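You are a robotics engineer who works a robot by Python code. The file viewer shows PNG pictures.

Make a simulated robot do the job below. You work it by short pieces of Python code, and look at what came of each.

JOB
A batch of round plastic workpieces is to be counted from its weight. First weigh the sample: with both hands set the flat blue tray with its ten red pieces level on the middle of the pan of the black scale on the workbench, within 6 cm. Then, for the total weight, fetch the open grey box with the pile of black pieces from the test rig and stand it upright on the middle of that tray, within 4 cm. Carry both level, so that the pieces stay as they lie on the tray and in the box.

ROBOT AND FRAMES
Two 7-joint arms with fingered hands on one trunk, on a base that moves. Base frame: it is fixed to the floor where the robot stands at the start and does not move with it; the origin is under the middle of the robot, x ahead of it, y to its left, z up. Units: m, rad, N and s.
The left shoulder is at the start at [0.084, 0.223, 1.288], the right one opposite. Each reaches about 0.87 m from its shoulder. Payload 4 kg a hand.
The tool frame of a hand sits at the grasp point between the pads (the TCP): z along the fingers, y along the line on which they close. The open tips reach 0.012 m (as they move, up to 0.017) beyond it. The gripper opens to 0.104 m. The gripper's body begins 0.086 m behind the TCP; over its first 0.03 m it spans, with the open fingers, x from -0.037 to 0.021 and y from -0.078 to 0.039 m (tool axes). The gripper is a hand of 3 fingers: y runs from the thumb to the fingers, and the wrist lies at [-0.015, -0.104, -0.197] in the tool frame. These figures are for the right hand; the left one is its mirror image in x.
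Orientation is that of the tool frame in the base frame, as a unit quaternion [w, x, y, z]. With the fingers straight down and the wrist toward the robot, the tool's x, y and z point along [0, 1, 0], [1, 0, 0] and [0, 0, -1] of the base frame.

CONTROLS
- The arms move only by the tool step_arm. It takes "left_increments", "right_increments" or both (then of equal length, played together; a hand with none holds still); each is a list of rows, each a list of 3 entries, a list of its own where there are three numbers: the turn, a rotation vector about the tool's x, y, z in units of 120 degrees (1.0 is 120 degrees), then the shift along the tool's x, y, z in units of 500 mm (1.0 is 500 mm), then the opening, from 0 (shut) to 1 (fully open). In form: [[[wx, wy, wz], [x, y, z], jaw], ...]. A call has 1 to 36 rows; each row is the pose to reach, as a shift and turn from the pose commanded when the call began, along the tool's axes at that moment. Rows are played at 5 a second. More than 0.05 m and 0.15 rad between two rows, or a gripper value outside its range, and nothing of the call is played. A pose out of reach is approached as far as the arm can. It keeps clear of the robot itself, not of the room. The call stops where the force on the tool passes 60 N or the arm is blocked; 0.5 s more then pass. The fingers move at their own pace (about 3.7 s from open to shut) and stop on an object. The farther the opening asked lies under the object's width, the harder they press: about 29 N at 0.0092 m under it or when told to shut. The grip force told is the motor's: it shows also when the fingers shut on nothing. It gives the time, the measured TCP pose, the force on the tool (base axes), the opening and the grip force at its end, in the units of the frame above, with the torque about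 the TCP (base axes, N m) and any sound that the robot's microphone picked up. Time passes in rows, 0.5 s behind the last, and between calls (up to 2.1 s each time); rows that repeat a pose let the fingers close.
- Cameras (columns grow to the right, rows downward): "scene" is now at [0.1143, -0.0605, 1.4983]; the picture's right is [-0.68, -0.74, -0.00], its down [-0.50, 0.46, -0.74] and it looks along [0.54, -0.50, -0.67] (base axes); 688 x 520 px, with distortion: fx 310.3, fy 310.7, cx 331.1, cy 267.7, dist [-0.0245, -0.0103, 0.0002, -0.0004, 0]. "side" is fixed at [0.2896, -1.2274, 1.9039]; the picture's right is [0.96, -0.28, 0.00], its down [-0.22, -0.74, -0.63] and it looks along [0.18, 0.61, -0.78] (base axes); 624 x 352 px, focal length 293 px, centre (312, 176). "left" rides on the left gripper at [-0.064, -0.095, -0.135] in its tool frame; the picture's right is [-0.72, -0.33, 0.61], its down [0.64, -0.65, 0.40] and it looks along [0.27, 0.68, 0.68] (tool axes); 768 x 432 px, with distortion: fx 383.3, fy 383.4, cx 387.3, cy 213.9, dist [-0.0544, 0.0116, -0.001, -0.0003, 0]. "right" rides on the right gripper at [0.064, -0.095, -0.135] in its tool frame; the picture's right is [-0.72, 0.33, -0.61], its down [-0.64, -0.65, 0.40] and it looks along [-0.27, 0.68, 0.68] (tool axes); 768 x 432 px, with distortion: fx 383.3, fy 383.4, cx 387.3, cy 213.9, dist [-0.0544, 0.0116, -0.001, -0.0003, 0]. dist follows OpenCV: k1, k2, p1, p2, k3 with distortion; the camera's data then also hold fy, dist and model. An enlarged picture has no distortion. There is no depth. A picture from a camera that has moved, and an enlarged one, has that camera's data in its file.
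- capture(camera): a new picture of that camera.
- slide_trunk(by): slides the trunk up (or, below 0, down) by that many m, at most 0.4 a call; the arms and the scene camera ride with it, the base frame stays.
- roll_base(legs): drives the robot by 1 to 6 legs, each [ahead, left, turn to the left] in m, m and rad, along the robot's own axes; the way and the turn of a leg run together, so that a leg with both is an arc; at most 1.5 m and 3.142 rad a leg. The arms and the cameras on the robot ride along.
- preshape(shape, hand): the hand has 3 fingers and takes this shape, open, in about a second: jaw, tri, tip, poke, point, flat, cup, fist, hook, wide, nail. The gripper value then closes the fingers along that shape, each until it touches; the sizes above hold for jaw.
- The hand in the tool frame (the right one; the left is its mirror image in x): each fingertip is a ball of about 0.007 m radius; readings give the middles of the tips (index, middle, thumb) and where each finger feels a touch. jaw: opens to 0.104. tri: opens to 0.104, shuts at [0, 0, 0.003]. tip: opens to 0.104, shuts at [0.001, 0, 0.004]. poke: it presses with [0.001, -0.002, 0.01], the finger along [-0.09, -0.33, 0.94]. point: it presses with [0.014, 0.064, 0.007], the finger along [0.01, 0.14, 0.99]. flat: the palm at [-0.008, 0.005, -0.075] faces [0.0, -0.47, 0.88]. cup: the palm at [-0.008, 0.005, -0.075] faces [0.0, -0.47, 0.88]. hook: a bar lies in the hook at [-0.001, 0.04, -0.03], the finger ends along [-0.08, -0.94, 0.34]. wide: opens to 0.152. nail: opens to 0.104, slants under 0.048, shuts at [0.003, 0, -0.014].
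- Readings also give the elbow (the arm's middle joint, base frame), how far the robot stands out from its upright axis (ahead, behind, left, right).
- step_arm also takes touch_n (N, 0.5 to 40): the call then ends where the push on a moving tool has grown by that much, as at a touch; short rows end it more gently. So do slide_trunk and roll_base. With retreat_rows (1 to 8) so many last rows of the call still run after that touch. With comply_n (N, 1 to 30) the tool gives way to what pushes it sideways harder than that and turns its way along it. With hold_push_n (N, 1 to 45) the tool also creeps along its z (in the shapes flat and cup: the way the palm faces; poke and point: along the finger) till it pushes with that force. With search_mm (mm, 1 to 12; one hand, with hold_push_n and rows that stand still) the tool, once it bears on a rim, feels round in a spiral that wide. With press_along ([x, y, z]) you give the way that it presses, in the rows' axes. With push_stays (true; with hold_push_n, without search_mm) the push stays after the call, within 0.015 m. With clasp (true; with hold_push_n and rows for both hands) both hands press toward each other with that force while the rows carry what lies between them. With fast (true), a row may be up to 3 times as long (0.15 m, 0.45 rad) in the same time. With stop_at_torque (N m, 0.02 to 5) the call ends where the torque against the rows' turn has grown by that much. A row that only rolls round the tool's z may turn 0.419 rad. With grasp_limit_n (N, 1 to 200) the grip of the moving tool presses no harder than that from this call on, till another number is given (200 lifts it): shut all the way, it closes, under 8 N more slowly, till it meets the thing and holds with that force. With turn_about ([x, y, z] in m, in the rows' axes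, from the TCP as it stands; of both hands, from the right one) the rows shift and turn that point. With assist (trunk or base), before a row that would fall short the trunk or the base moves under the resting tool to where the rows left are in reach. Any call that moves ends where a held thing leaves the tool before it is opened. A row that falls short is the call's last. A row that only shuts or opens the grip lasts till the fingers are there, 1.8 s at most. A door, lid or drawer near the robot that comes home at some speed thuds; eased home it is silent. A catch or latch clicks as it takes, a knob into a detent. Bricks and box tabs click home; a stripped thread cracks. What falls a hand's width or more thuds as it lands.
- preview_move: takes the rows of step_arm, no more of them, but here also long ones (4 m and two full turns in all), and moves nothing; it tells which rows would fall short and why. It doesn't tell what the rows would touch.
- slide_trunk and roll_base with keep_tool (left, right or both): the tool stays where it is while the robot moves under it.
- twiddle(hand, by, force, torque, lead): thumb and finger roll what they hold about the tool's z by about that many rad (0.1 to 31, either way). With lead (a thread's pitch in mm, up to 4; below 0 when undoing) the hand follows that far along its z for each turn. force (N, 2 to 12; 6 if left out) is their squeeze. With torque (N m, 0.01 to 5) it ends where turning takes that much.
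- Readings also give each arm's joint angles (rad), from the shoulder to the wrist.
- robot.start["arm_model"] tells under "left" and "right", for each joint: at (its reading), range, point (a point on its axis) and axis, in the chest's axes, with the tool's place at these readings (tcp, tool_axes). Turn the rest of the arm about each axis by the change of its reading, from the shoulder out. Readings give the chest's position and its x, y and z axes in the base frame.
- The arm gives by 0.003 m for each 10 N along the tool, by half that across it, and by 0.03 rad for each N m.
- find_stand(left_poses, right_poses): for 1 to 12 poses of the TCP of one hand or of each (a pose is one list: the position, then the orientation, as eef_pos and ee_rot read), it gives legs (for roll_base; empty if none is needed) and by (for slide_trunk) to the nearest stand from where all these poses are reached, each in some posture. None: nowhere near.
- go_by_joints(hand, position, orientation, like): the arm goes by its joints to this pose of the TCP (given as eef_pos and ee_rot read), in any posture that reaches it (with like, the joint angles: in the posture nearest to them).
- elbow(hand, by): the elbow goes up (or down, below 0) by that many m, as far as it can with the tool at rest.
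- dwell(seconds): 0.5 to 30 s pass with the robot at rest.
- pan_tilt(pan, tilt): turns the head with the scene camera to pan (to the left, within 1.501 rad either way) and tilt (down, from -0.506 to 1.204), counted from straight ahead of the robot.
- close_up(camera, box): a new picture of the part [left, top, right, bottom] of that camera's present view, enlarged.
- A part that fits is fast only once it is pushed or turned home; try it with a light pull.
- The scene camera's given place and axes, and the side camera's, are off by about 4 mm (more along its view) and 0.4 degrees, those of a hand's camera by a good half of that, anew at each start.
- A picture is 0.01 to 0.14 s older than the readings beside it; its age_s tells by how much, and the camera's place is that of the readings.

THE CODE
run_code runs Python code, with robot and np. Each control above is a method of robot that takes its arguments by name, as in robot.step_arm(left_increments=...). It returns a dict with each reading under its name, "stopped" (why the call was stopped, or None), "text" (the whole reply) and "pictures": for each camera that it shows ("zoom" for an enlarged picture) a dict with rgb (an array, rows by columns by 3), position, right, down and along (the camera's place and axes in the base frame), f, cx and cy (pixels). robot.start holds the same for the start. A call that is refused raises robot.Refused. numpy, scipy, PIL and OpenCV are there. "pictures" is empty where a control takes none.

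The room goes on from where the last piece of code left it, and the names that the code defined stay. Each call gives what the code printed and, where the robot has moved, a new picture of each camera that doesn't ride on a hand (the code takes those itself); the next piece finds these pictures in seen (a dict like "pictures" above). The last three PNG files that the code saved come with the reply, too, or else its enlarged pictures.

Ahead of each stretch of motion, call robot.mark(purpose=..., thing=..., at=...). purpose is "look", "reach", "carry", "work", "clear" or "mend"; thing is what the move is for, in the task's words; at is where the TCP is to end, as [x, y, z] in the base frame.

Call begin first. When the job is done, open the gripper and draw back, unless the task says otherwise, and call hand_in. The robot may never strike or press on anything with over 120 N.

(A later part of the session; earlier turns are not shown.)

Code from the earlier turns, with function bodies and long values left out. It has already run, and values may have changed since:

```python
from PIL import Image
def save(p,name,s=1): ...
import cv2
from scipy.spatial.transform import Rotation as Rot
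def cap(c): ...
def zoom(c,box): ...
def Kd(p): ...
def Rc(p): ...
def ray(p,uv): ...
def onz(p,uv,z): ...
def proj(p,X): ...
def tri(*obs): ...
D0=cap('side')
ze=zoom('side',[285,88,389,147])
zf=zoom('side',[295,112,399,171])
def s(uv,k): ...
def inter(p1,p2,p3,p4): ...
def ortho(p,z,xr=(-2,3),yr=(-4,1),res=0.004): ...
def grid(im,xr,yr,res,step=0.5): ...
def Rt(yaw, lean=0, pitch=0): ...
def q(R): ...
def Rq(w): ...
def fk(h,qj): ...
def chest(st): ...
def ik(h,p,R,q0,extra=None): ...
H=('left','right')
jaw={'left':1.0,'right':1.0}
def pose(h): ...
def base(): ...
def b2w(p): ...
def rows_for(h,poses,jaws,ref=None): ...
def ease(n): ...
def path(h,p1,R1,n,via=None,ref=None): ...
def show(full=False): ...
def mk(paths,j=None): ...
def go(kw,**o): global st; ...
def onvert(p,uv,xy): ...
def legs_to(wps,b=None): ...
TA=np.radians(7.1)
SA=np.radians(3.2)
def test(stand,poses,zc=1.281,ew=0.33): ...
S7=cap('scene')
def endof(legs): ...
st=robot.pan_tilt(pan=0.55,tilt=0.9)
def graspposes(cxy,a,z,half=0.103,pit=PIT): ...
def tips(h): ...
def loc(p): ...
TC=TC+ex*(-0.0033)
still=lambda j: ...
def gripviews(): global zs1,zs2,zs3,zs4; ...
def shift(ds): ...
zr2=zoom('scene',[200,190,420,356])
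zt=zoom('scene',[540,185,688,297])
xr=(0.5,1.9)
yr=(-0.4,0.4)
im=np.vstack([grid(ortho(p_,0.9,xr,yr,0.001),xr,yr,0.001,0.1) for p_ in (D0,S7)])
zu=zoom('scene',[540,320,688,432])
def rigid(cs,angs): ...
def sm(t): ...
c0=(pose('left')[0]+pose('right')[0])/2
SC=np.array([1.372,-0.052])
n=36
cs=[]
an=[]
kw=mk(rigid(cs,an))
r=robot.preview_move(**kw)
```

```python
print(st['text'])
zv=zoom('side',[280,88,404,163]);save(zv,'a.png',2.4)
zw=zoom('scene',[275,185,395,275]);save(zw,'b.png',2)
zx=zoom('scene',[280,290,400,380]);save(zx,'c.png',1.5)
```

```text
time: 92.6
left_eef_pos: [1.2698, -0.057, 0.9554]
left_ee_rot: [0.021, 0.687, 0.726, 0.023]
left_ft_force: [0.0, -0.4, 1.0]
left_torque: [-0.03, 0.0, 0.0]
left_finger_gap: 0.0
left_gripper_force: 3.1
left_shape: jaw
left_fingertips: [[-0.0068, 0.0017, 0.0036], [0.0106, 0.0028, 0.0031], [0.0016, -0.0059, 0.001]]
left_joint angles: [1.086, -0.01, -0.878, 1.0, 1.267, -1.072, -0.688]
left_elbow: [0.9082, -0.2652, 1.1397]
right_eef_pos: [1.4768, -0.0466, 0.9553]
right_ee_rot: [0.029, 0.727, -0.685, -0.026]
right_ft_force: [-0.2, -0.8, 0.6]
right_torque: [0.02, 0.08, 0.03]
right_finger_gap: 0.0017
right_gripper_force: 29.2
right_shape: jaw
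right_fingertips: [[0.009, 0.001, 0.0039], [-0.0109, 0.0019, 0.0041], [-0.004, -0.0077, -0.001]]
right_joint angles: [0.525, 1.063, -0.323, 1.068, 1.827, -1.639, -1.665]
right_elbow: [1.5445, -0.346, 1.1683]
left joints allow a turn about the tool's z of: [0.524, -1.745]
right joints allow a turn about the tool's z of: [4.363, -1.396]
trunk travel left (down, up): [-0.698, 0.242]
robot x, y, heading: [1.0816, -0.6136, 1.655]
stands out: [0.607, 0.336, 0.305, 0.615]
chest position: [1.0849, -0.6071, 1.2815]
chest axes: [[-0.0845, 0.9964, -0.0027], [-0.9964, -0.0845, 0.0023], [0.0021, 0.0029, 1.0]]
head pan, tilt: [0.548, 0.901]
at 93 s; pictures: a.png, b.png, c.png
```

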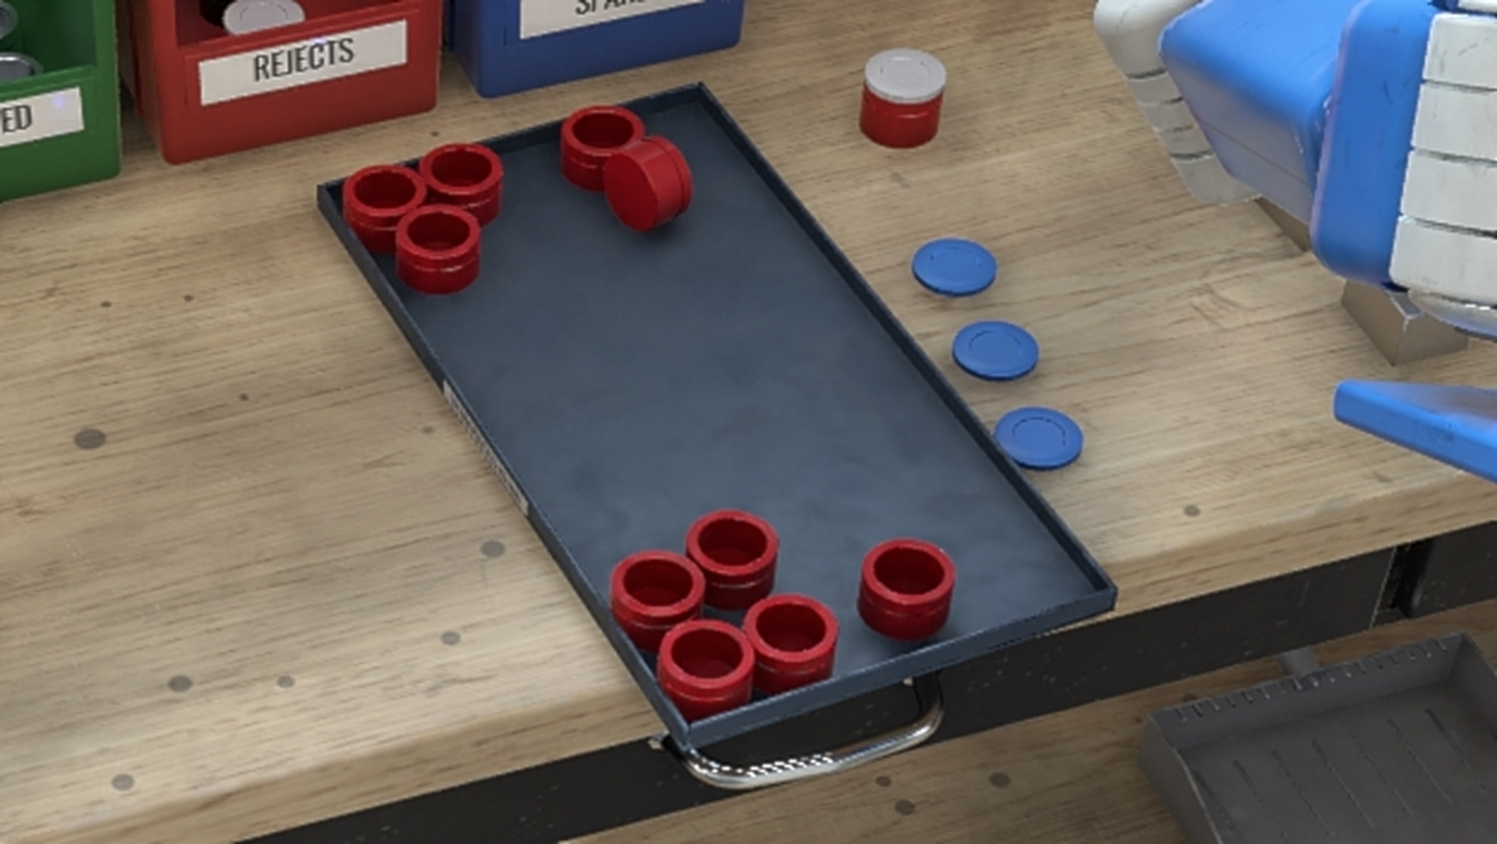

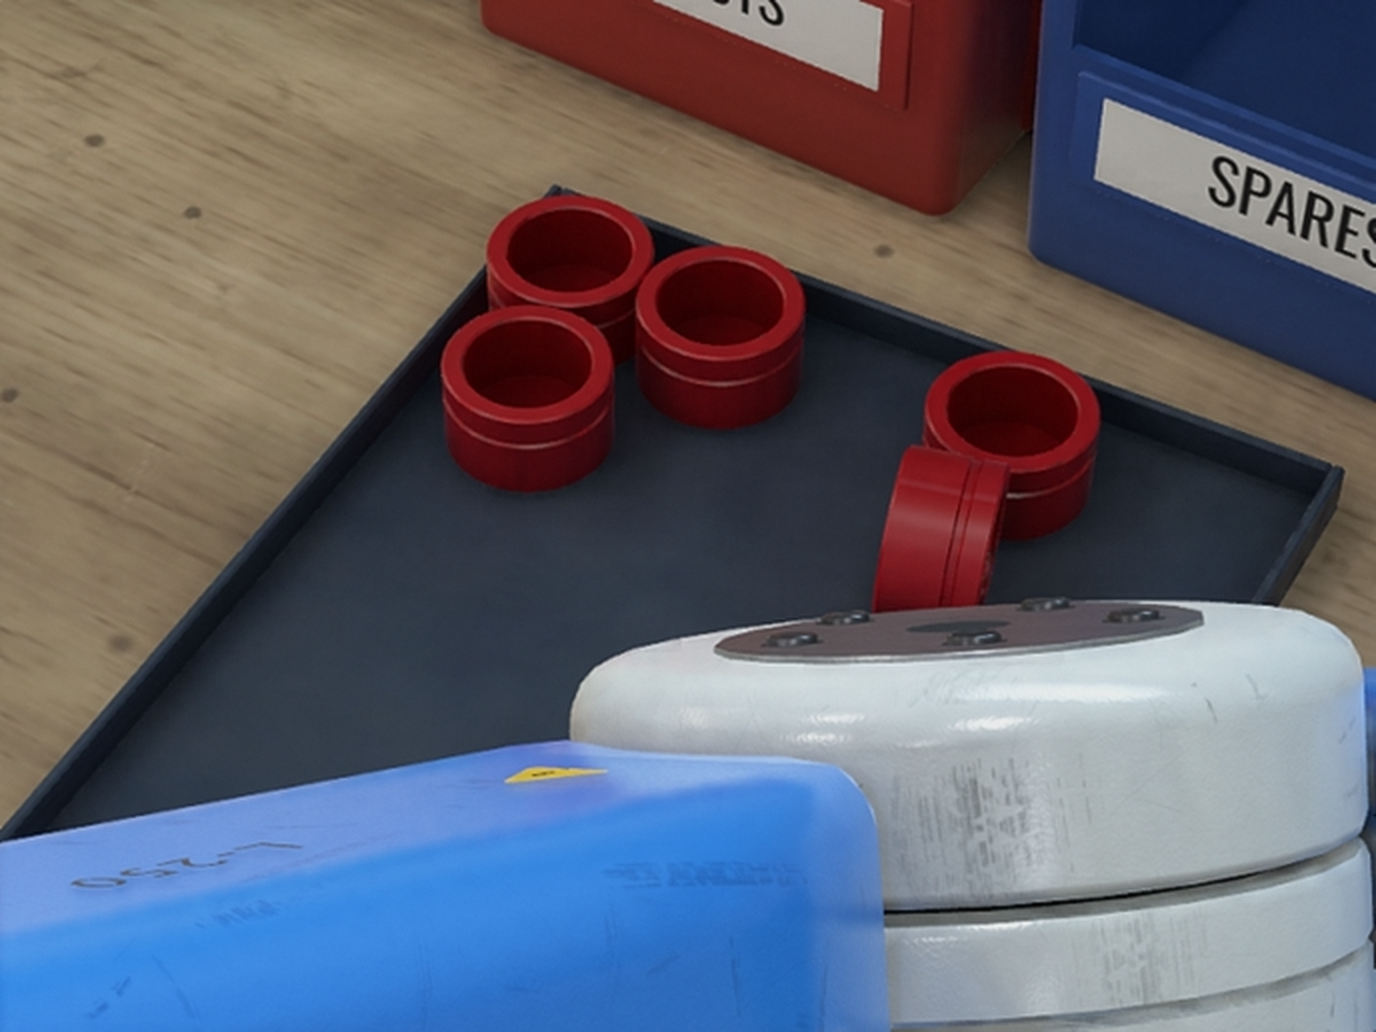

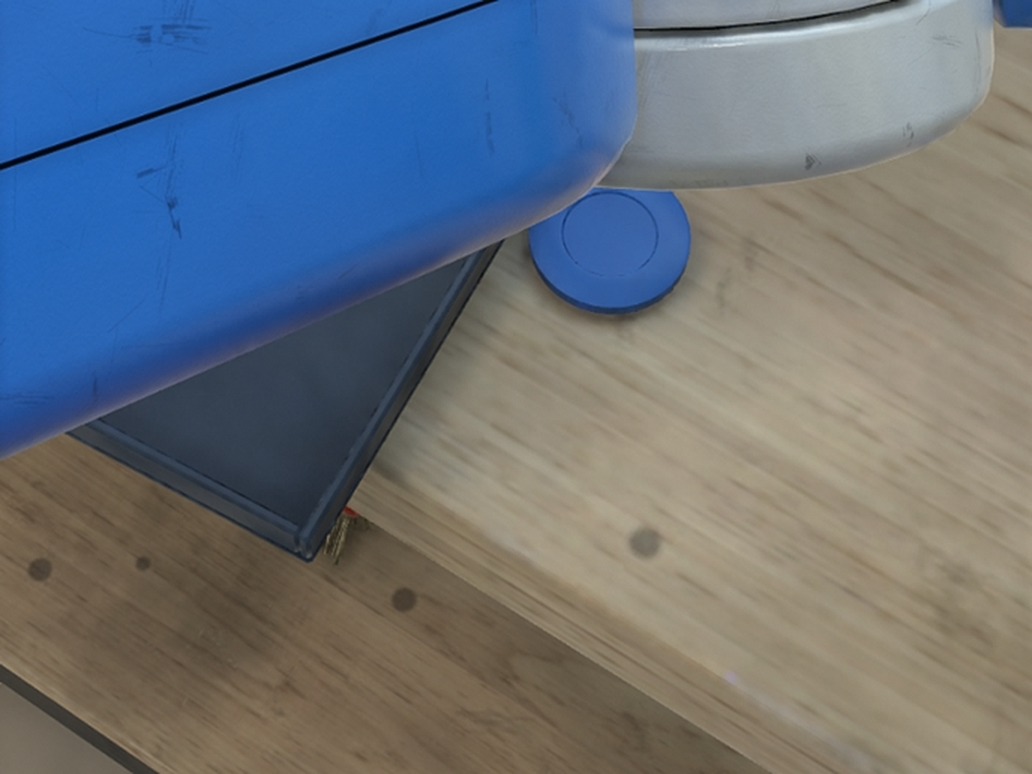

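```python
def frame(cs):
    # corners NL, NR, FR, FL -> centre, angle
    cs=np.array(cs)[:,:2];c=cs.mean(0);d=(cs[2]+cs[3]-cs[0]-cs[1]);return c,np.arctan2(d[1],d[0])-np.pi/2
def tl(p,F): d=np.array(p[:2])-F[0];a=F[1];return np.array([np.cos(a)*d[0]+np.sin(a)*d[1],-np.sin(a)*d[0]+np.cos(a)*d[1]])
def tw(l,F,z=0): a=F[1];return np.array([F[0][0]+np.cos(a)*l[0]-np.sin(a)*l[1],F[0][1]+np.sin(a)*l[0]+np.cos(a)*l[1],z])
ZR,ZP=0.9125,0.925
dz=0.011
F0=frame([onz(zr2,s(u,2),ZR+dz) for u in [(162,680),(681,963),(1173,181),(748,27)]])
HOME={k:tl(onz(zr2,s(u,2),ZP+dz),F0) for k,u in dict(A=(797,77),B=(920,123),C=(1048,171),D=(819,147),E=(947,196),a=(314,648),b=(458,720),c=(611,796),d=(445,611),e=(591,681)).items()}
print(F0,HOME)
Fs=frame([onz(zv,s(u,2.4),ZR) for u in [(688,727),(1116,590),(702,83),(317,186)]]);print('side frame',Fs)
NOW={k:tl(onz(zv,s(u,2.4),ZP),Fs) for k,u in dict(A=(383,190),B=(461,167),C=(603,128),D=(438,230),a=(706,653),b=(790,626),c=(908,569),d=(657,581),e=(732,539)).items()};print(NOW)
Fs0=frame([onz(zf,s((440,496),2),ZR),onz(ze,s((1018,635),2),ZR),onz(ze,s((591,94),2),ZR),onz(ze,s((181,203),2),ZR)]);print('side frame before',Fs0,TC,TA)
cs=[onz(zx,s((305,548),1.5),ZR),onz(zw,s((1343,467),2),ZR),onz(zw,s((555,185),2),ZR)];cs=[cs[0]+cs[2]-cs[1]]+cs;Fh=frame(cs);print('head frame',Fh)
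print({k:tl(onz(zw,s(u,2),ZP),Fh) for k,u in dict(A=(570,250),B=(720,303),C=(1012,411),D=(527,364)).items()})
Eb=onz(zv,s((632,189),2.4),0.9225);print('E bottom centre',tl(Eb,Fs))
for u in [(641,230),(640,229)]: print('E contact',tl(onz(zv,s(u,2.4),0.9035),Fs))
e1=onz(zw,s((908,447),2),0.9375);e2=onz(zw,s((1008,463),2),0.9375);print(tl(e1,Fh),tl(e2,Fh),np.degrees(np.arctan2(*(e2-e1)[1::-1])))
```

```text
(array([ 0.7129, -0.1306]), np.float64(0.1314429259857517)) {'A': array([-0.0608,  0.1693]), 'B': array([-0.0001,  0.1685]), 'C': array([0.0603, 0.1676]), 'D': array([-0.0306,  0.1344]), 'E': array([0.03  , 0.1338]), 'a': array([-0.0603, -0.1696]), 'b': array([-0.0006, -0.1693]), 'c': array([ 0.0593, -0.1688]), 'd': array([-0.0301, -0.1356]), 'e': array([ 0.0298, -0.1352])}
side frame (array([ 0.7428, -0.1418]), np.float64(0.12934756951393211))
{'A': array([-0.0825,  0.1673]), 'B': array([-0.0411,  0.1685]), 'C': array([0.0347, 0.1686]), 'D': array([-0.0708,  0.129 ]), 'a': array([-0.0826, -0.1721]), 'b': array([-0.043 , -0.1721]), 'c': array([ 0.0193, -0.1618]), 'd': array([-0.0821, -0.1252]), 'e': array([-0.041, -0.115])}
side frame before (array([ 0.7203, -0.1408]), np.float64(0.12117857979884383)) [ 0.7147 -0.1374] 0.12391837689159739
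head frame (array([ 0.7357, -0.1347]), np.float64(0.13632673269194018))
{'A': array([-0.082 ,  0.1693]), 'B': array([-0.0417,  0.1696]), 'C': array([0.0343, 0.1686]), 'D': array([-0.0713,  0.1298])}
E bottom centre [0.0281 0.123 ]
E contact [0.03   0.1149]
E contact [0.0299 0.1157]
[0.0236 0.1346] [0.0452 0.1405] 23.035554622463128
at 93 s; pictures: none, as the robot has not moved
```

```python
F=(np.array([0.7372,-0.1384]),0.131)
HOME=dict(A=(-.06,.169),B=(0,.169),C=(.06,.169),D=(-.03,.135),E=(.03,.135),a=(-.06,-.169),b=(0,-.169),c=(.06,-.169),d=(-.03,-.135),e=(.03,-.135))
robot.mark(purpose="mend",thing="red pieces that slid on the blue tray",at=[float(v) for v in tw((0.04,0.11),F,0.93)])
st=robot.preshape(shape='tip',hand='left');jaw['left']=1.0;show()
save(cap('left'),'a.png',1.5);save(zoom('right',[330,0,690,200]),'b.png',1.5)
```

```text
stopped: None t 93.5 base [1.0816, -0.6136, 1.655] out [0.606, 0.336, 0.305, 0.615] chest [1.0851, -0.6069, 1.2815]
left [1.2703, -0.0574, 0.9556] [0.021, 0.687, 0.726, 0.023] F [0.0, 0.6, -0.6] T [0.01, -0.02, -0.01] gap 0.0954 grip 0.0
   q [1.084, -0.009, -0.878, 1.004, 1.265, -1.072, -0.684] elbow [0.9082, -0.2652, 1.1397] tips [[-0.0027, 0.0557, 0.0024], [0.0089, -0.0055, -0.0467], [0.0004, -0.0568, 0.0013]]
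right [1.4769, -0.0464, 0.9552] [0.029, 0.728, -0.685, -0.026] F [-0.2, 0.2, 0.3] T [0.02, 0.01, -0.02] gap 0.0016 grip 29.3
   q [0.525, 1.063, -0.323, 1.068, 1.827, -1.639, -1.667] elbow [1.5445, -0.346, 1.1683] tips [[0.0049, -0.0118, -0.0021], [-0.0152, 0.0057, 0.0051], [-0.0071, 0.0025, -0.0064]]
at 94 s; pictures: scene, side, a.png, b.png
```

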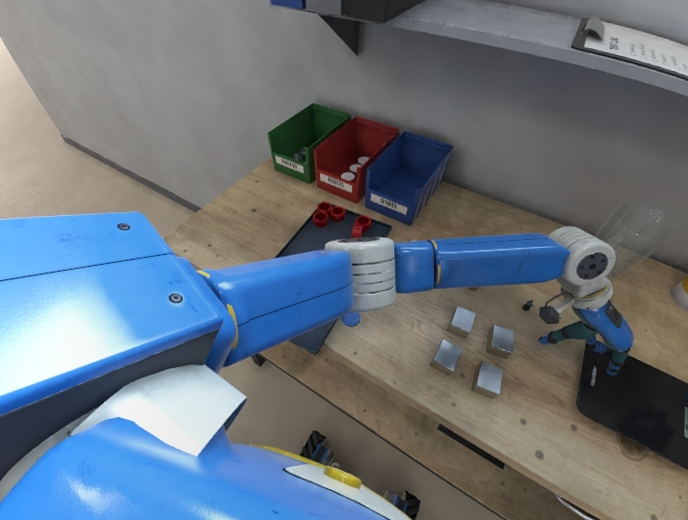

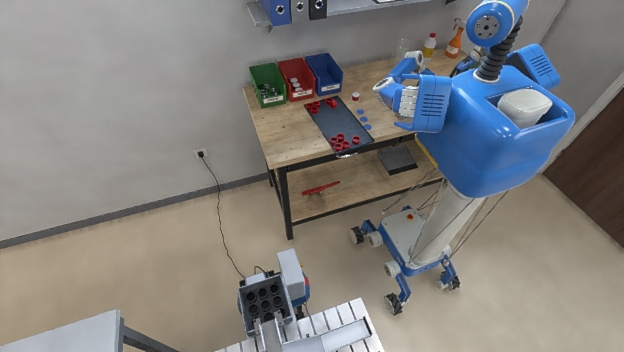

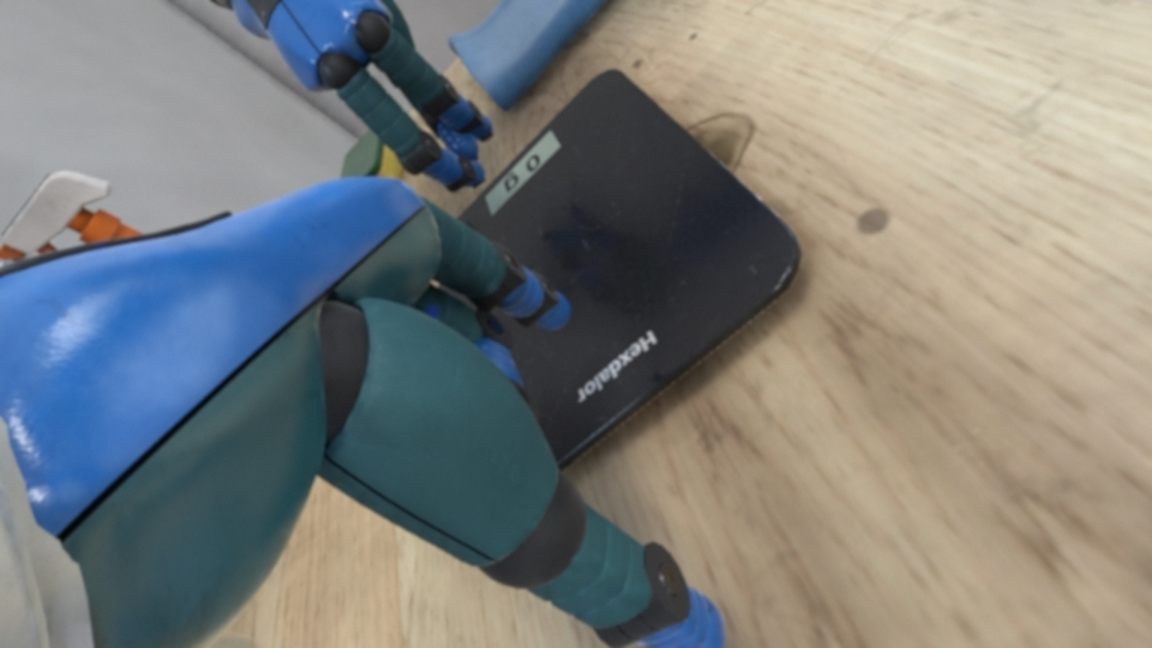

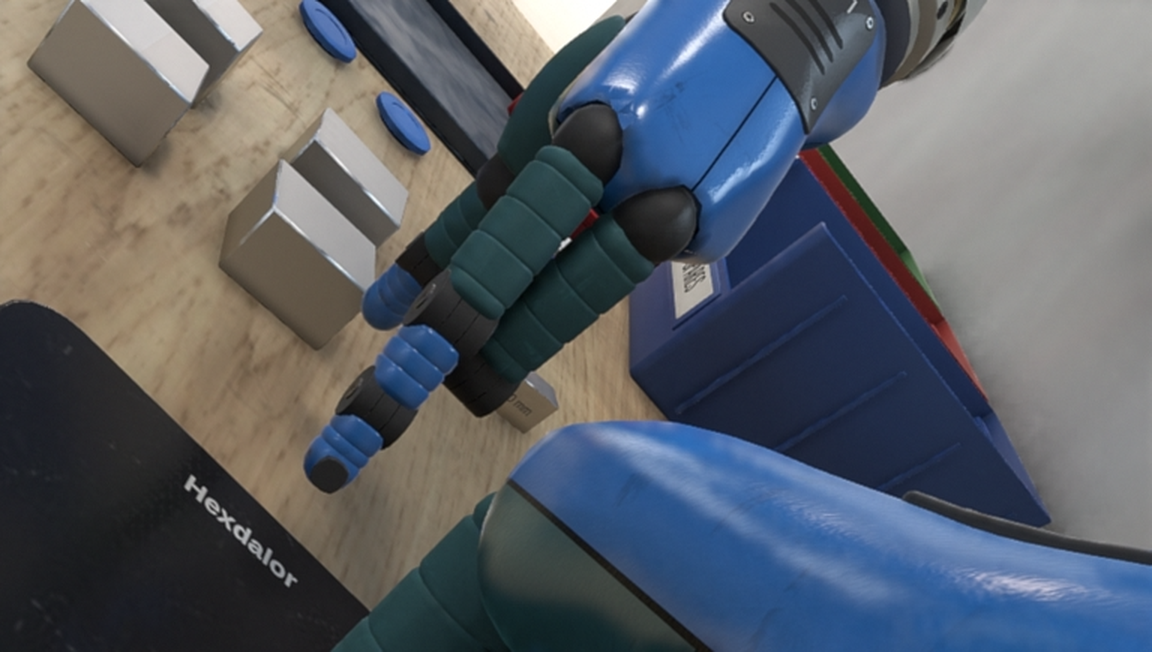

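```python
IDX=np.array([-0.003,0.0585,0.0025])
Rd=Rt(np.radians(90),0,np.radians(16))
def tcp_for(tip,R,off=None): return np.array(tip)-R.apply(IDX if off is None else off)
NOW.update(A=np.array([-0.0822,0.1685]),B=np.array([-0.0414,0.169]),C=np.array([0.0345,0.1686]),D=np.array([-0.071,0.1294]))
pL=tcp_for(tw(NOW['C'],F,0.955),Rd)
ps={'left':path('left',pL,Rd,20,via=[pose('left')[0]+[-0.02,0,0.08],pL+[0.03,0,0.06]]),
    'right':path('right',[1.13,-0.14,1.0],Rt(np.radians(150)),20,via=[pose('right')[0]+[-0.02,0,0.07]])}
kw=mk(ps,1.0);r=robot.preview_move(**kw);print(r['text'])
if r['text'].startswith('every'):
    go(kw)
    L3=cap('left');save(L3,'a.png',2)
    zy=zoom('scene',[290,170,410,260]);save(zy,'b.png',1.5)
    zz=zoom('side',[290,85,370,130]);save(zz,'c.png',2)
```

```text
every row is in reach
left fingertips at the last pose, as now bent (base frame): [[0.746, 0.03, 0.953], [0.736, -0.015, 1.017], [0.745, -0.081, 0.985]]
right fingertips at the last pose, as now bent (base frame): [[1.137, -0.15, 1.004], [1.13, -0.123, 0.995], [1.129, -0.132, 1.007]]
Traceback (most recent call last):
  File "code38", line 11, in <module>
    go(kw)
    ~~^^^^
  File "code13", line 37, in go
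    st=robot.step_arm(**kw,**o)
Refused: row 9 steps farther than a row can; nothing moved
at 94 s; pictures: scene, side
```

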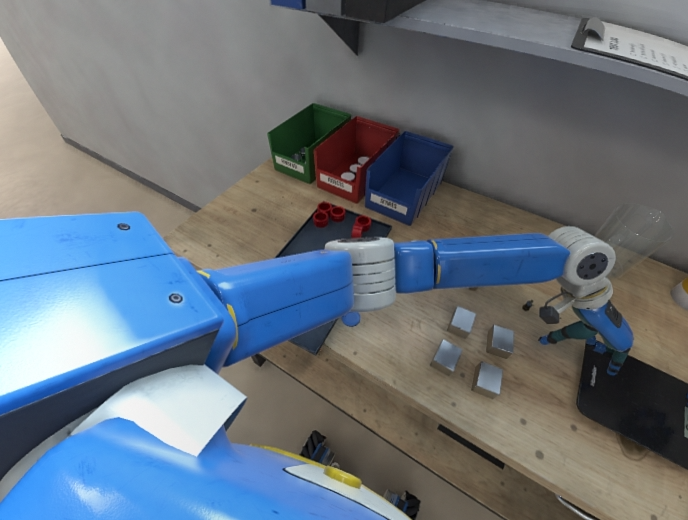

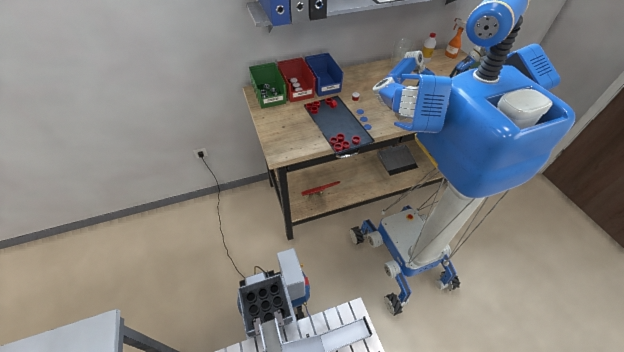

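```python
ps={'left':path('left',pL,Rd,24,via=[pose('left')[0]+[-0.08,0,0.07],pL+[0.09,0,0.06]]),
    'right':path('right',[1.13,-0.14,1.0],Rt(np.radians(150)),24,via=[pose('right')[0]+[-0.02,0,0.07]])}
go(mk(ps,1.0))
L3=cap('left');save(L3,'a.png',2)
zy=zoom('scene',[290,170,410,260]);save(zy,'b.png',1.5)
zz=zoom('side',[290,85,370,130]);save(zz,'c.png',2)
print(tips('left'))
```

```text
stopped: None t 99.5 base [1.0816, -0.6136, 1.657] out [0.68, 0.337, 0.523, 0.517] chest [1.0807, -0.6075, 1.2827]
left [0.7443, -0.0233, 0.971] [0.003, 0.0, 0.991, -0.136] F [0.4, 0.0, 0.2] T [0.0, 0.01, -0.02] gap 0.0974 grip 0.0
   q [0.693, 0.906, -0.557, 1.557, 0.955, -1.391, 0.445] elbow [0.6138, -0.3718, 1.1557] tips [[-0.0002, 0.0587, 0.0031], [0.0096, -0.0046, -0.0469], [-0.0004, -0.0599, 0.0011]]
right [1.1284, -0.1399, 0.9992] [0.002, -0.5, 0.866, -0.001] F [0.0, 0.5, -0.1] T [0.0, -0.01, 0.03] gap 0.0951 grip 0.0
   q [0.541, 0.864, -0.625, 2.183, 1.014, -1.241, 0.117] elbow [1.4954, -0.3291, 1.1169] tips [[0.0064, 0.059, 0.0018], [-0.0109, 0.0588, 0.0047], [0.0006, -0.0606, 0.0008]]
left joints allow a turn about the tool's z of [1.571, -2.269]
right joints allow a turn about the tool's z of [1.222, -3.491]
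[[ 0.7446  0.0324  0.9522]
 [ 0.7344 -0.0151  1.0173]
 [ 0.7447 -0.0813  0.9861]]
at 101 s; pictures: scene, side, a.png, b.png, c.png
```

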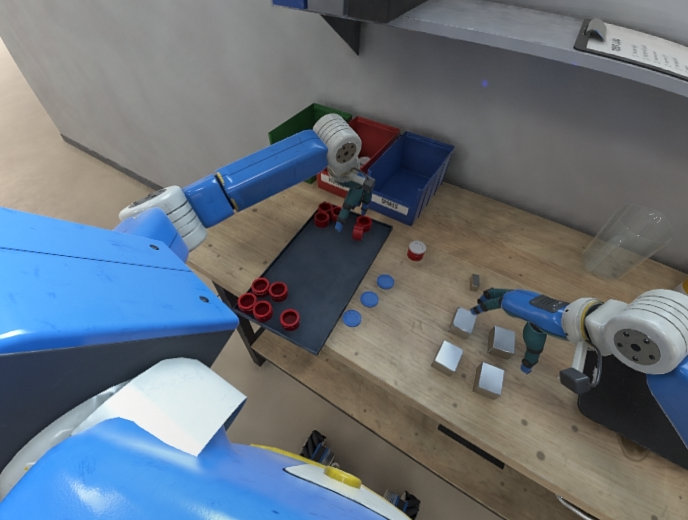

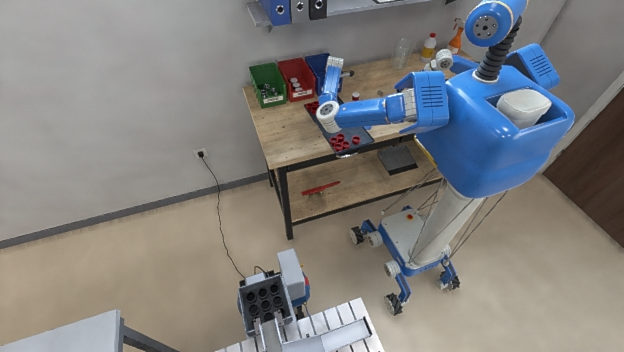

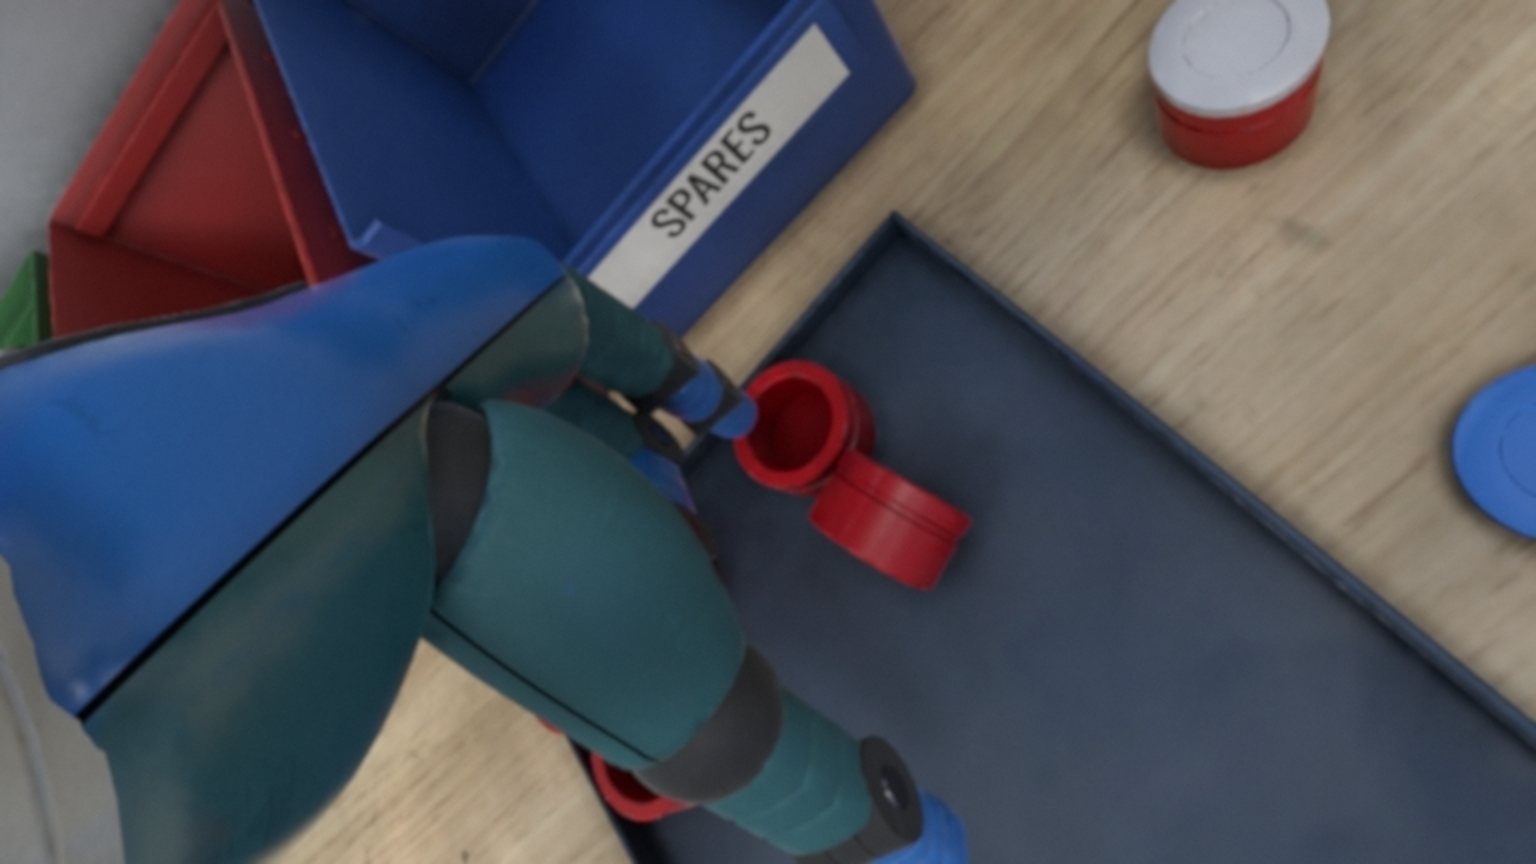

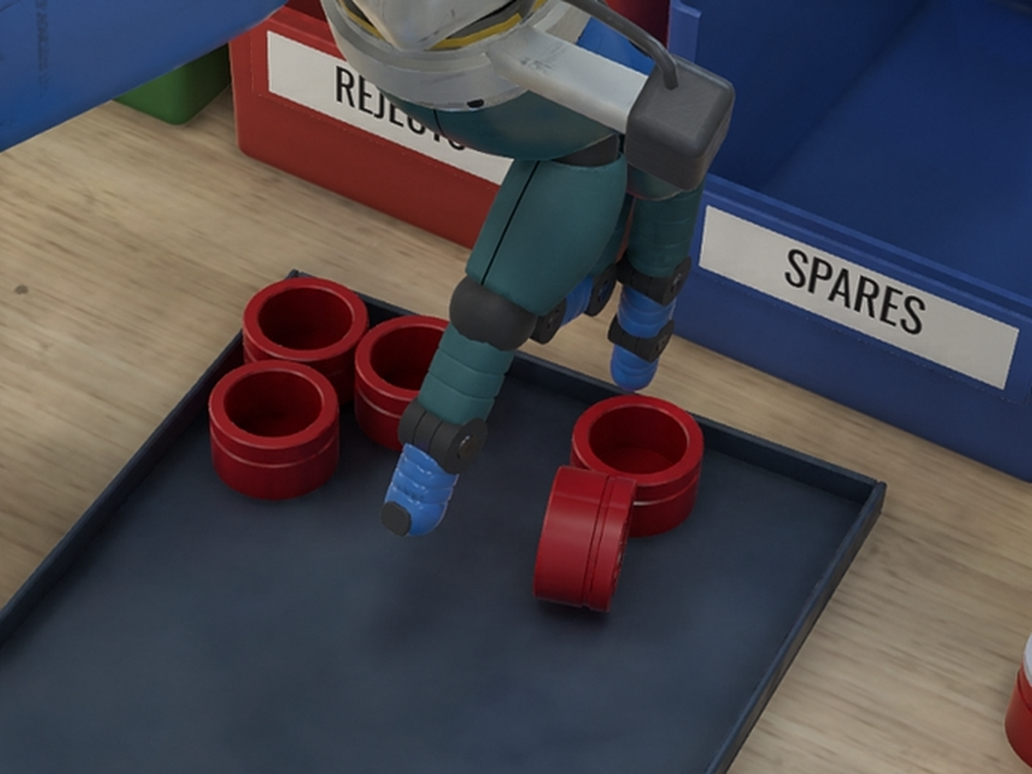

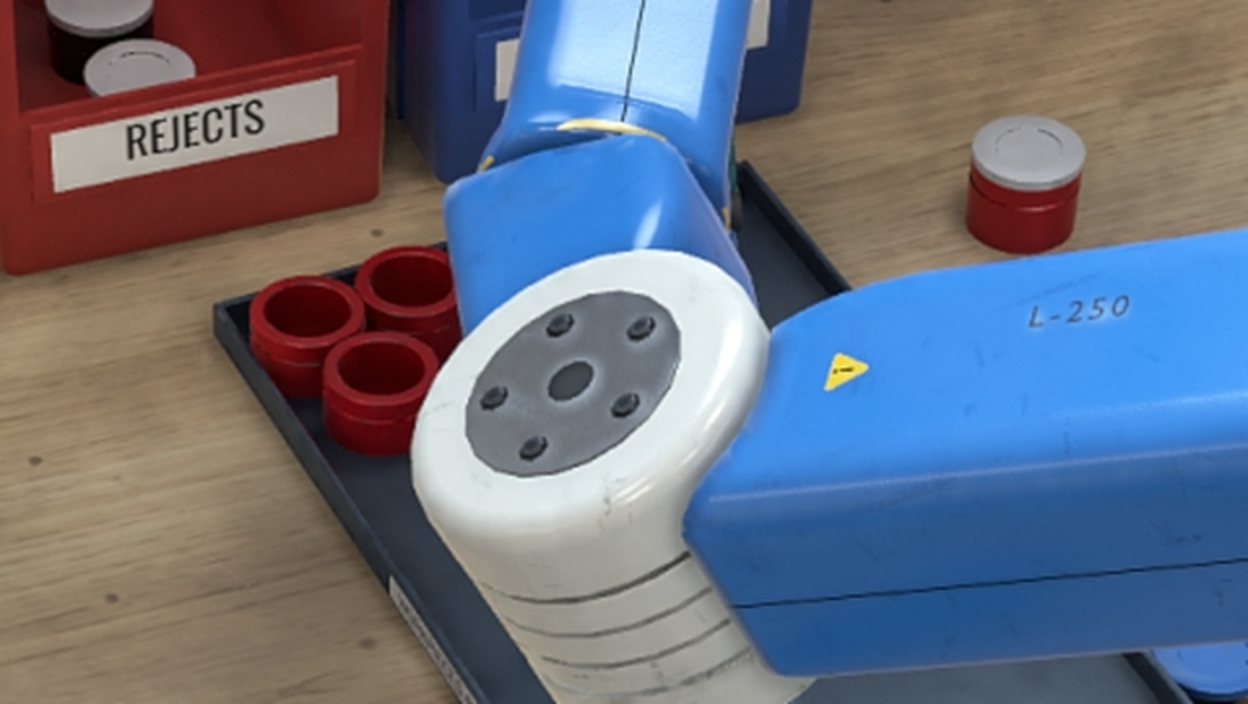

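```python
print('C',tl(onz(L3,s((792,426),2),ZP),F),'corner',tl(onz(L3,s((894,210),2),ZR),F),'rim',tl(onz(L3,s((1500,702),2),ZR),F),'index',tl(tips('left')[0],F),proj(L3,tips('left')[0])*2,proj(zy,tips('left'))*1.5)
print('head C',tl(onz(zy,s((638,440),1.5),ZP),F),tl(onz(zy,s((886,483),1.5),ZR),F))
def cyl(c,az,r=0.02,hh=0.01125):
    a=np.array([np.cos(az),np.sin(az),0]);b=np.array([-a[1],a[0],0]);t=np.linspace(0,2*np.pi,60)
    ring=r*(np.outer(np.cos(t),b)+np.outer(np.sin(t),[0,0,1]));return [c+ring-hh*a,c+ring+hh*a]
def over(p,curves,k):
    im=cv2.resize(np.asarray(p['rgb']).astype(np.uint8),None,fx=k,fy=k,interpolation=cv2.INTER_CUBIC)
    for c_ in curves: cv2.polylines(im,[np.round(proj(p,c_)*k).astype(np.int32)],False,(0,255,0),1)
    return im
Ec=tw((0.038,0.126),F,0.9225);Ea=np.radians(23)
zl3=zoom('left',[330,160,570,310])
Image.fromarray(over(zl3,cyl(Ec,Ea),1.5)).save('a.png');Image.fromarray(over(zy,cyl(Ec,Ea),1.5)).save('b.png')
```

```text
C [0.0337 0.1688] corner [0.1054 0.2022] rim [0.1037 0.0045] index [0.0296 0.1684] [[737.0676 416.3821]] [[630.0296 378.5825]
 [522.7642 277.349 ]
 [409.2287 516.602 ]]
head C [0.0325 0.173 ] [0.1028 0.2049]
at 103 s; pictures: a.png, b.png
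```

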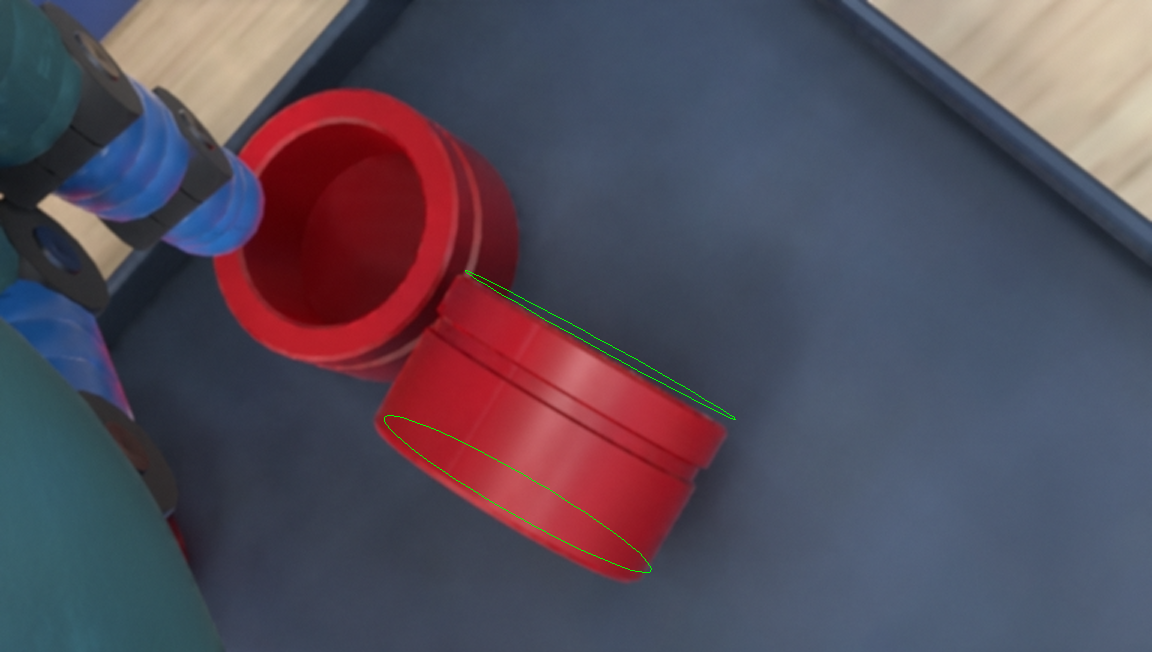

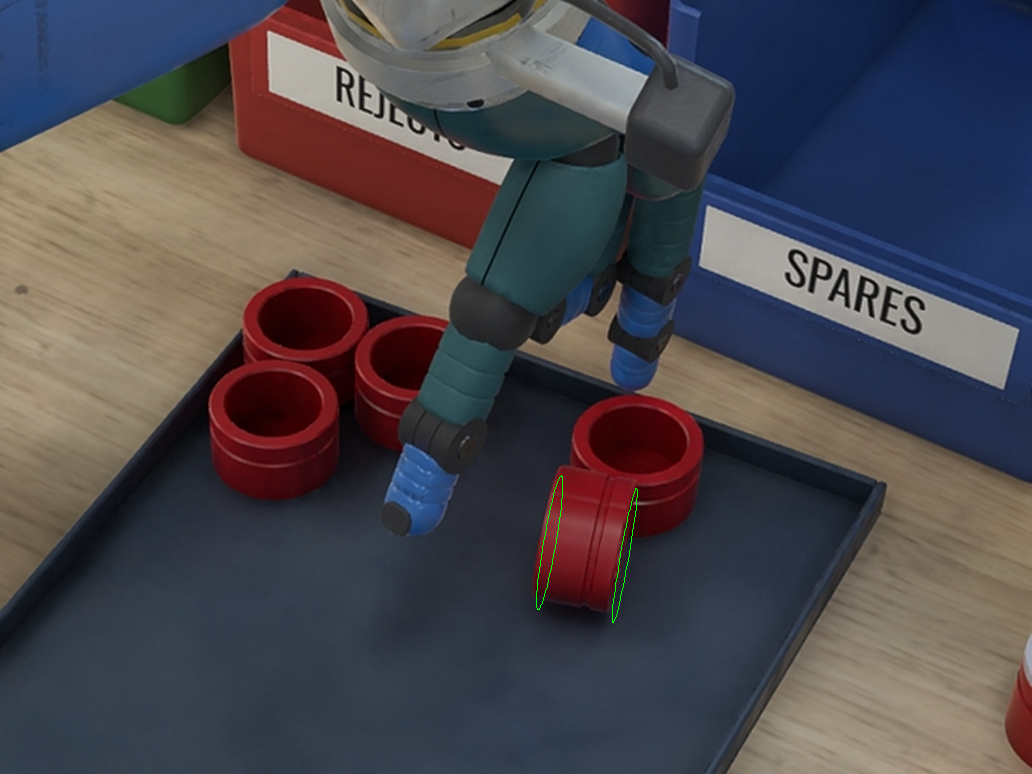

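```python
ZD=0.9185
def drag_pts(k,start_tip,off=0.008,ztop=0.940):
    a=np.array(NOW[k],float);b=np.array(HOME[k],float);u=(b-a)/np.linalg.norm(b-a)
    pts=[];top=tw(a+0.002*u,F,ztop);d=np.linalg.norm(top-start_tip);n=int(np.ceil(d/0.022))+1
    pts+=[start_tip+(top-start_tip)*t for t in ease(n)]
    pts+=[tw(a+0.002*u,F,z) for z in (0.930,0.921,ZD)]
    e=b+off*u;n=int(np.ceil(np.linalg.norm(e-a)/0.009))+1
    pts+=[tw(a+0.002*u+(e-a-0.002*u)*t,F,ZD) for t in ease(n)]+[tw(e,F,ZD)]
    pts+=[tw(e-0.003*u,F,0.923),tw(e-0.004*u,F,0.933),tw(e-0.004*u,F,ztop)]
    return pts
def drag(keys,digit=0,R=None):
    off=np.array(st['left_fingertips'][digit]);t=tips('left')[digit];pts=[];R=Rd if R is None else R
    for k in keys:
        pts+=drag_pts(k,t);t=pts[-1]
    print(len(pts))
    kw=mk({'left':[(tcp_for(p_,R,off),R) for p_ in pts]});r=robot.preview_move(**kw)
    if r['text'].startswith('every'): go(kw)
    else: print(r['text'])
NOW['C']=np.array([0.0337,0.1692]);HOME['C']=(0.06,0.170)
drag('C')
zl3=zoom('left',[300,140,600,330]);save(zl3,'a.png',1.5)
zy=zoom('scene',[290,170,410,260]);save(zy,'b.png',1.5)
```

```text
14
stopped: None t 108.3 base [1.0816, -0.6136, 1.655] out [0.682, 0.337, 0.506, 0.517] chest [1.081, -0.6081, 1.2829]
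left [0.7793, -0.0173, 0.9603] [-0.002, 0.0, 0.99, -0.138] F [-0.2, -0.7, 0.4] T [0.01, -0.01, -0.01] gap 0.0974 grip 0.1
   q [0.724, 0.845, -0.616, 1.553, 0.904, -1.396, 0.511] elbow [0.6317, -0.3579, 1.1478] tips [[-0.0002, 0.0587, 0.0031], [0.0096, -0.0046, -0.0469], [-0.0004, -0.0599, 0.0011]]
right [1.1287, -0.1397, 0.9989] [0.002, -0.499, 0.867, -0.001] F [-0.2, 0.3, 0.4] T [0.03, -0.01, -0.01] gap 0.0951 grip 0.0
   q [0.539, 0.862, -0.627, 2.183, 1.012, -1.239, 0.115] elbow [1.4994, -0.3269, 1.1179] tips [[0.0064, 0.059, 0.0018], [-0.0109, 0.0588, 0.0047], [0.0006, -0.0606, 0.0008]]
left joints allow a turn about the tool's z of [1.571, -2.094]
at 109 s; pictures: scene, side, a.png, b.png
```

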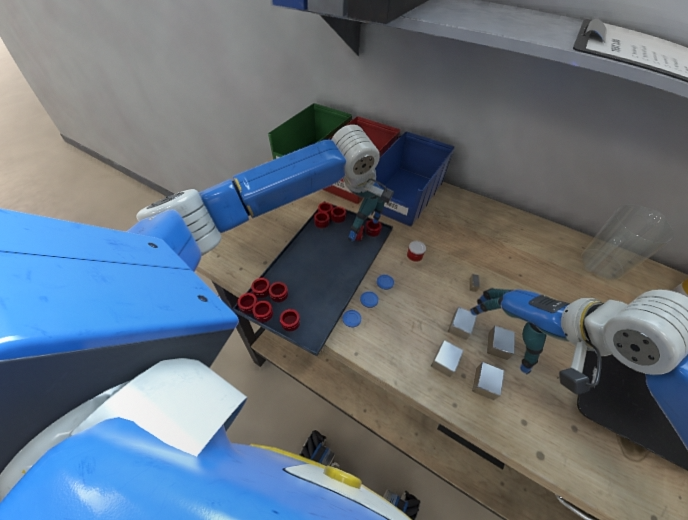

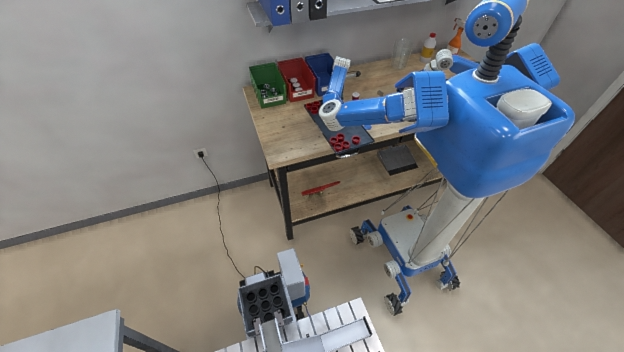

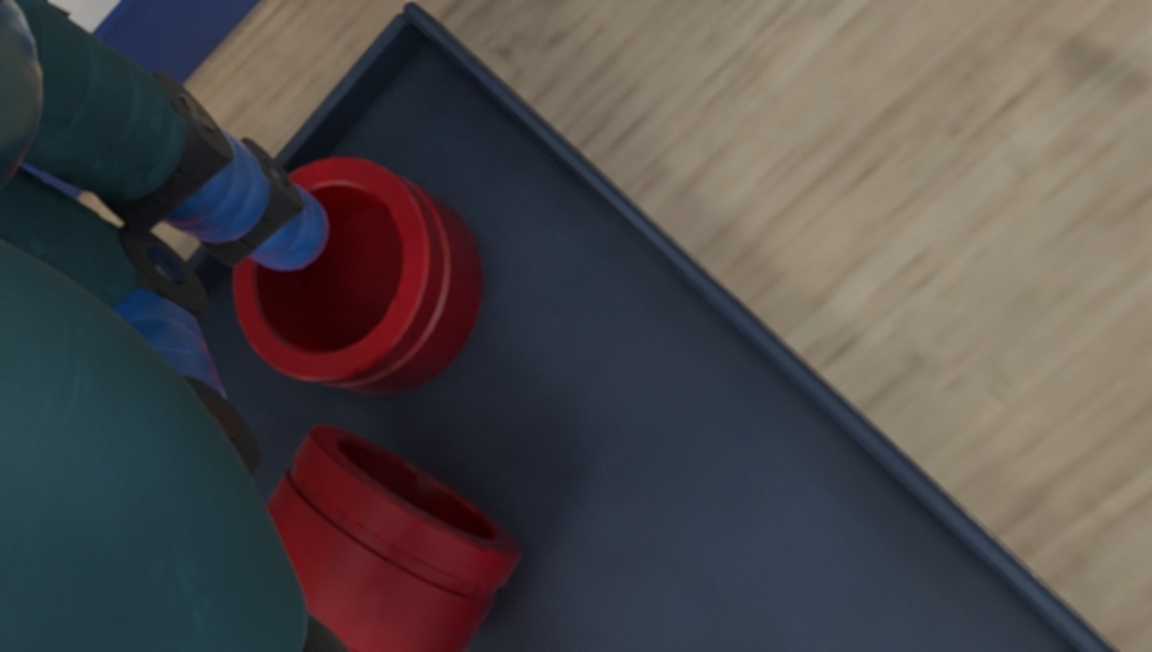

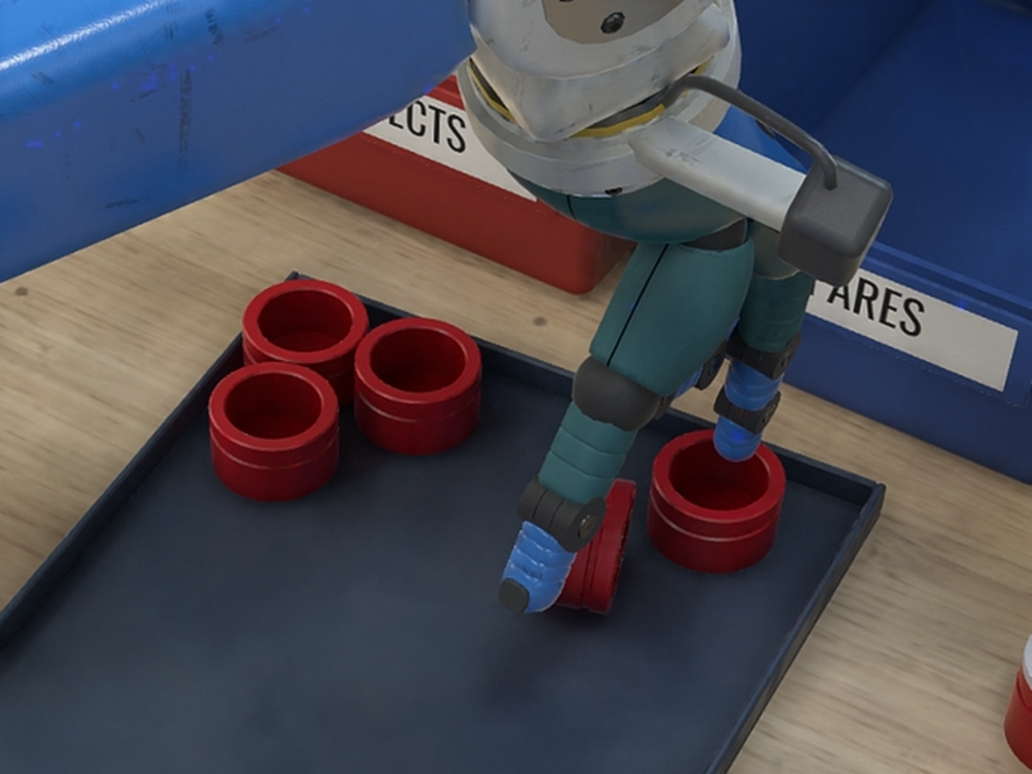

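```python
print('C',tl(onz(zl3,s((330,270),1.5),ZP),F))
Ec=tw((0.0365,0.1258),F,0.9228)
Rg1=Rt(np.radians(112),np.radians(38));Rg2=Rt(np.radians(130),np.radians(-52))
PIN=np.array([-0.001,0,0.0035])
pg=tcp_for(Ec,Rg1,PIN);pp=tcp_for(tw(HOME['E'],F,0.9145),Rg2,PIN);up=np.array([0,0,0.035])
r=robot.preview_move(**mk({'left':[(pg+up,Rg1),(pg,Rg1),(pg+up,Rg1),(pp+up,Rg2),(pp,Rg2)]},0.54));print(r['text'])
if r['text'].startswith('every'):
    go(mk({'left':path('left',pg+[0,0,0.022],Rg1,12,via=[pose('left')[0]+[0,0,0.012],pg+[0,0,0.05]])},0.54))
    print(tips('left'),Ec)
    zl3=zoom('left',[300,180,600,370]);Image.fromarray(over(zl3,cyl(Ec,np.radians(22)),1.5)).save('a.png')
    zy=zoom('scene',[290,170,450,290]);save(zy,'b.png',1.5)
```

```text
C [0.0607 0.1676]
every row is in reach
left fingertips at the last pose, as now bent (base frame): [[0.711, 0.042, 0.913], [0.716, -0.034, 0.937], [0.785, -0.048, 0.914]]
stopped: None t 113.8 base [1.0816, -0.6136, 1.655] out [0.688, 0.337, 0.441, 0.518] chest [1.0815, -0.6079, 1.2829]
left [0.7584, -0.0081, 0.9479] [-0.32, -0.18, 0.928, -0.066] F [-0.1, 0.2, 0.2] T [-0.04, -0.01, 0.04] gap 0.0548 grip 0.1
   q [0.888, 0.668, -0.998, 1.487, 0.243, -1.768, 0.885] elbow [0.6906, -0.308, 1.1437] tips [[-0.0003, 0.035, 0.0035], [0.0096, -0.0046, -0.0469], [0.0006, -0.0361, 0.0032]]
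right [1.1295, -0.1397, 1.0008] [0.002, -0.499, 0.867, -0.001] F [0.5, 0.1, 0.5] T [0.02, -0.01, 0.0] gap 0.0951 grip 0.1
   q [0.539, 0.864, -0.627, 2.183, 1.012, -1.239, 0.115] elbow [1.4994, -0.3269, 1.1179] tips [[0.0064, 0.059, 0.0018], [-0.0109, 0.0588, 0.0047], [0.0006, -0.0606, 0.0008]]
left joints allow a turn about the tool's z of [2.094, -1.396]
[[ 0.7435  0.0236  0.9447]
 [ 0.7798 -0.004   0.9908]
 [ 0.7697 -0.0425  0.946 ]] [ 0.757  -0.0089  0.9228]
at 115 s; pictures: scene, side, a.png, b.png
```

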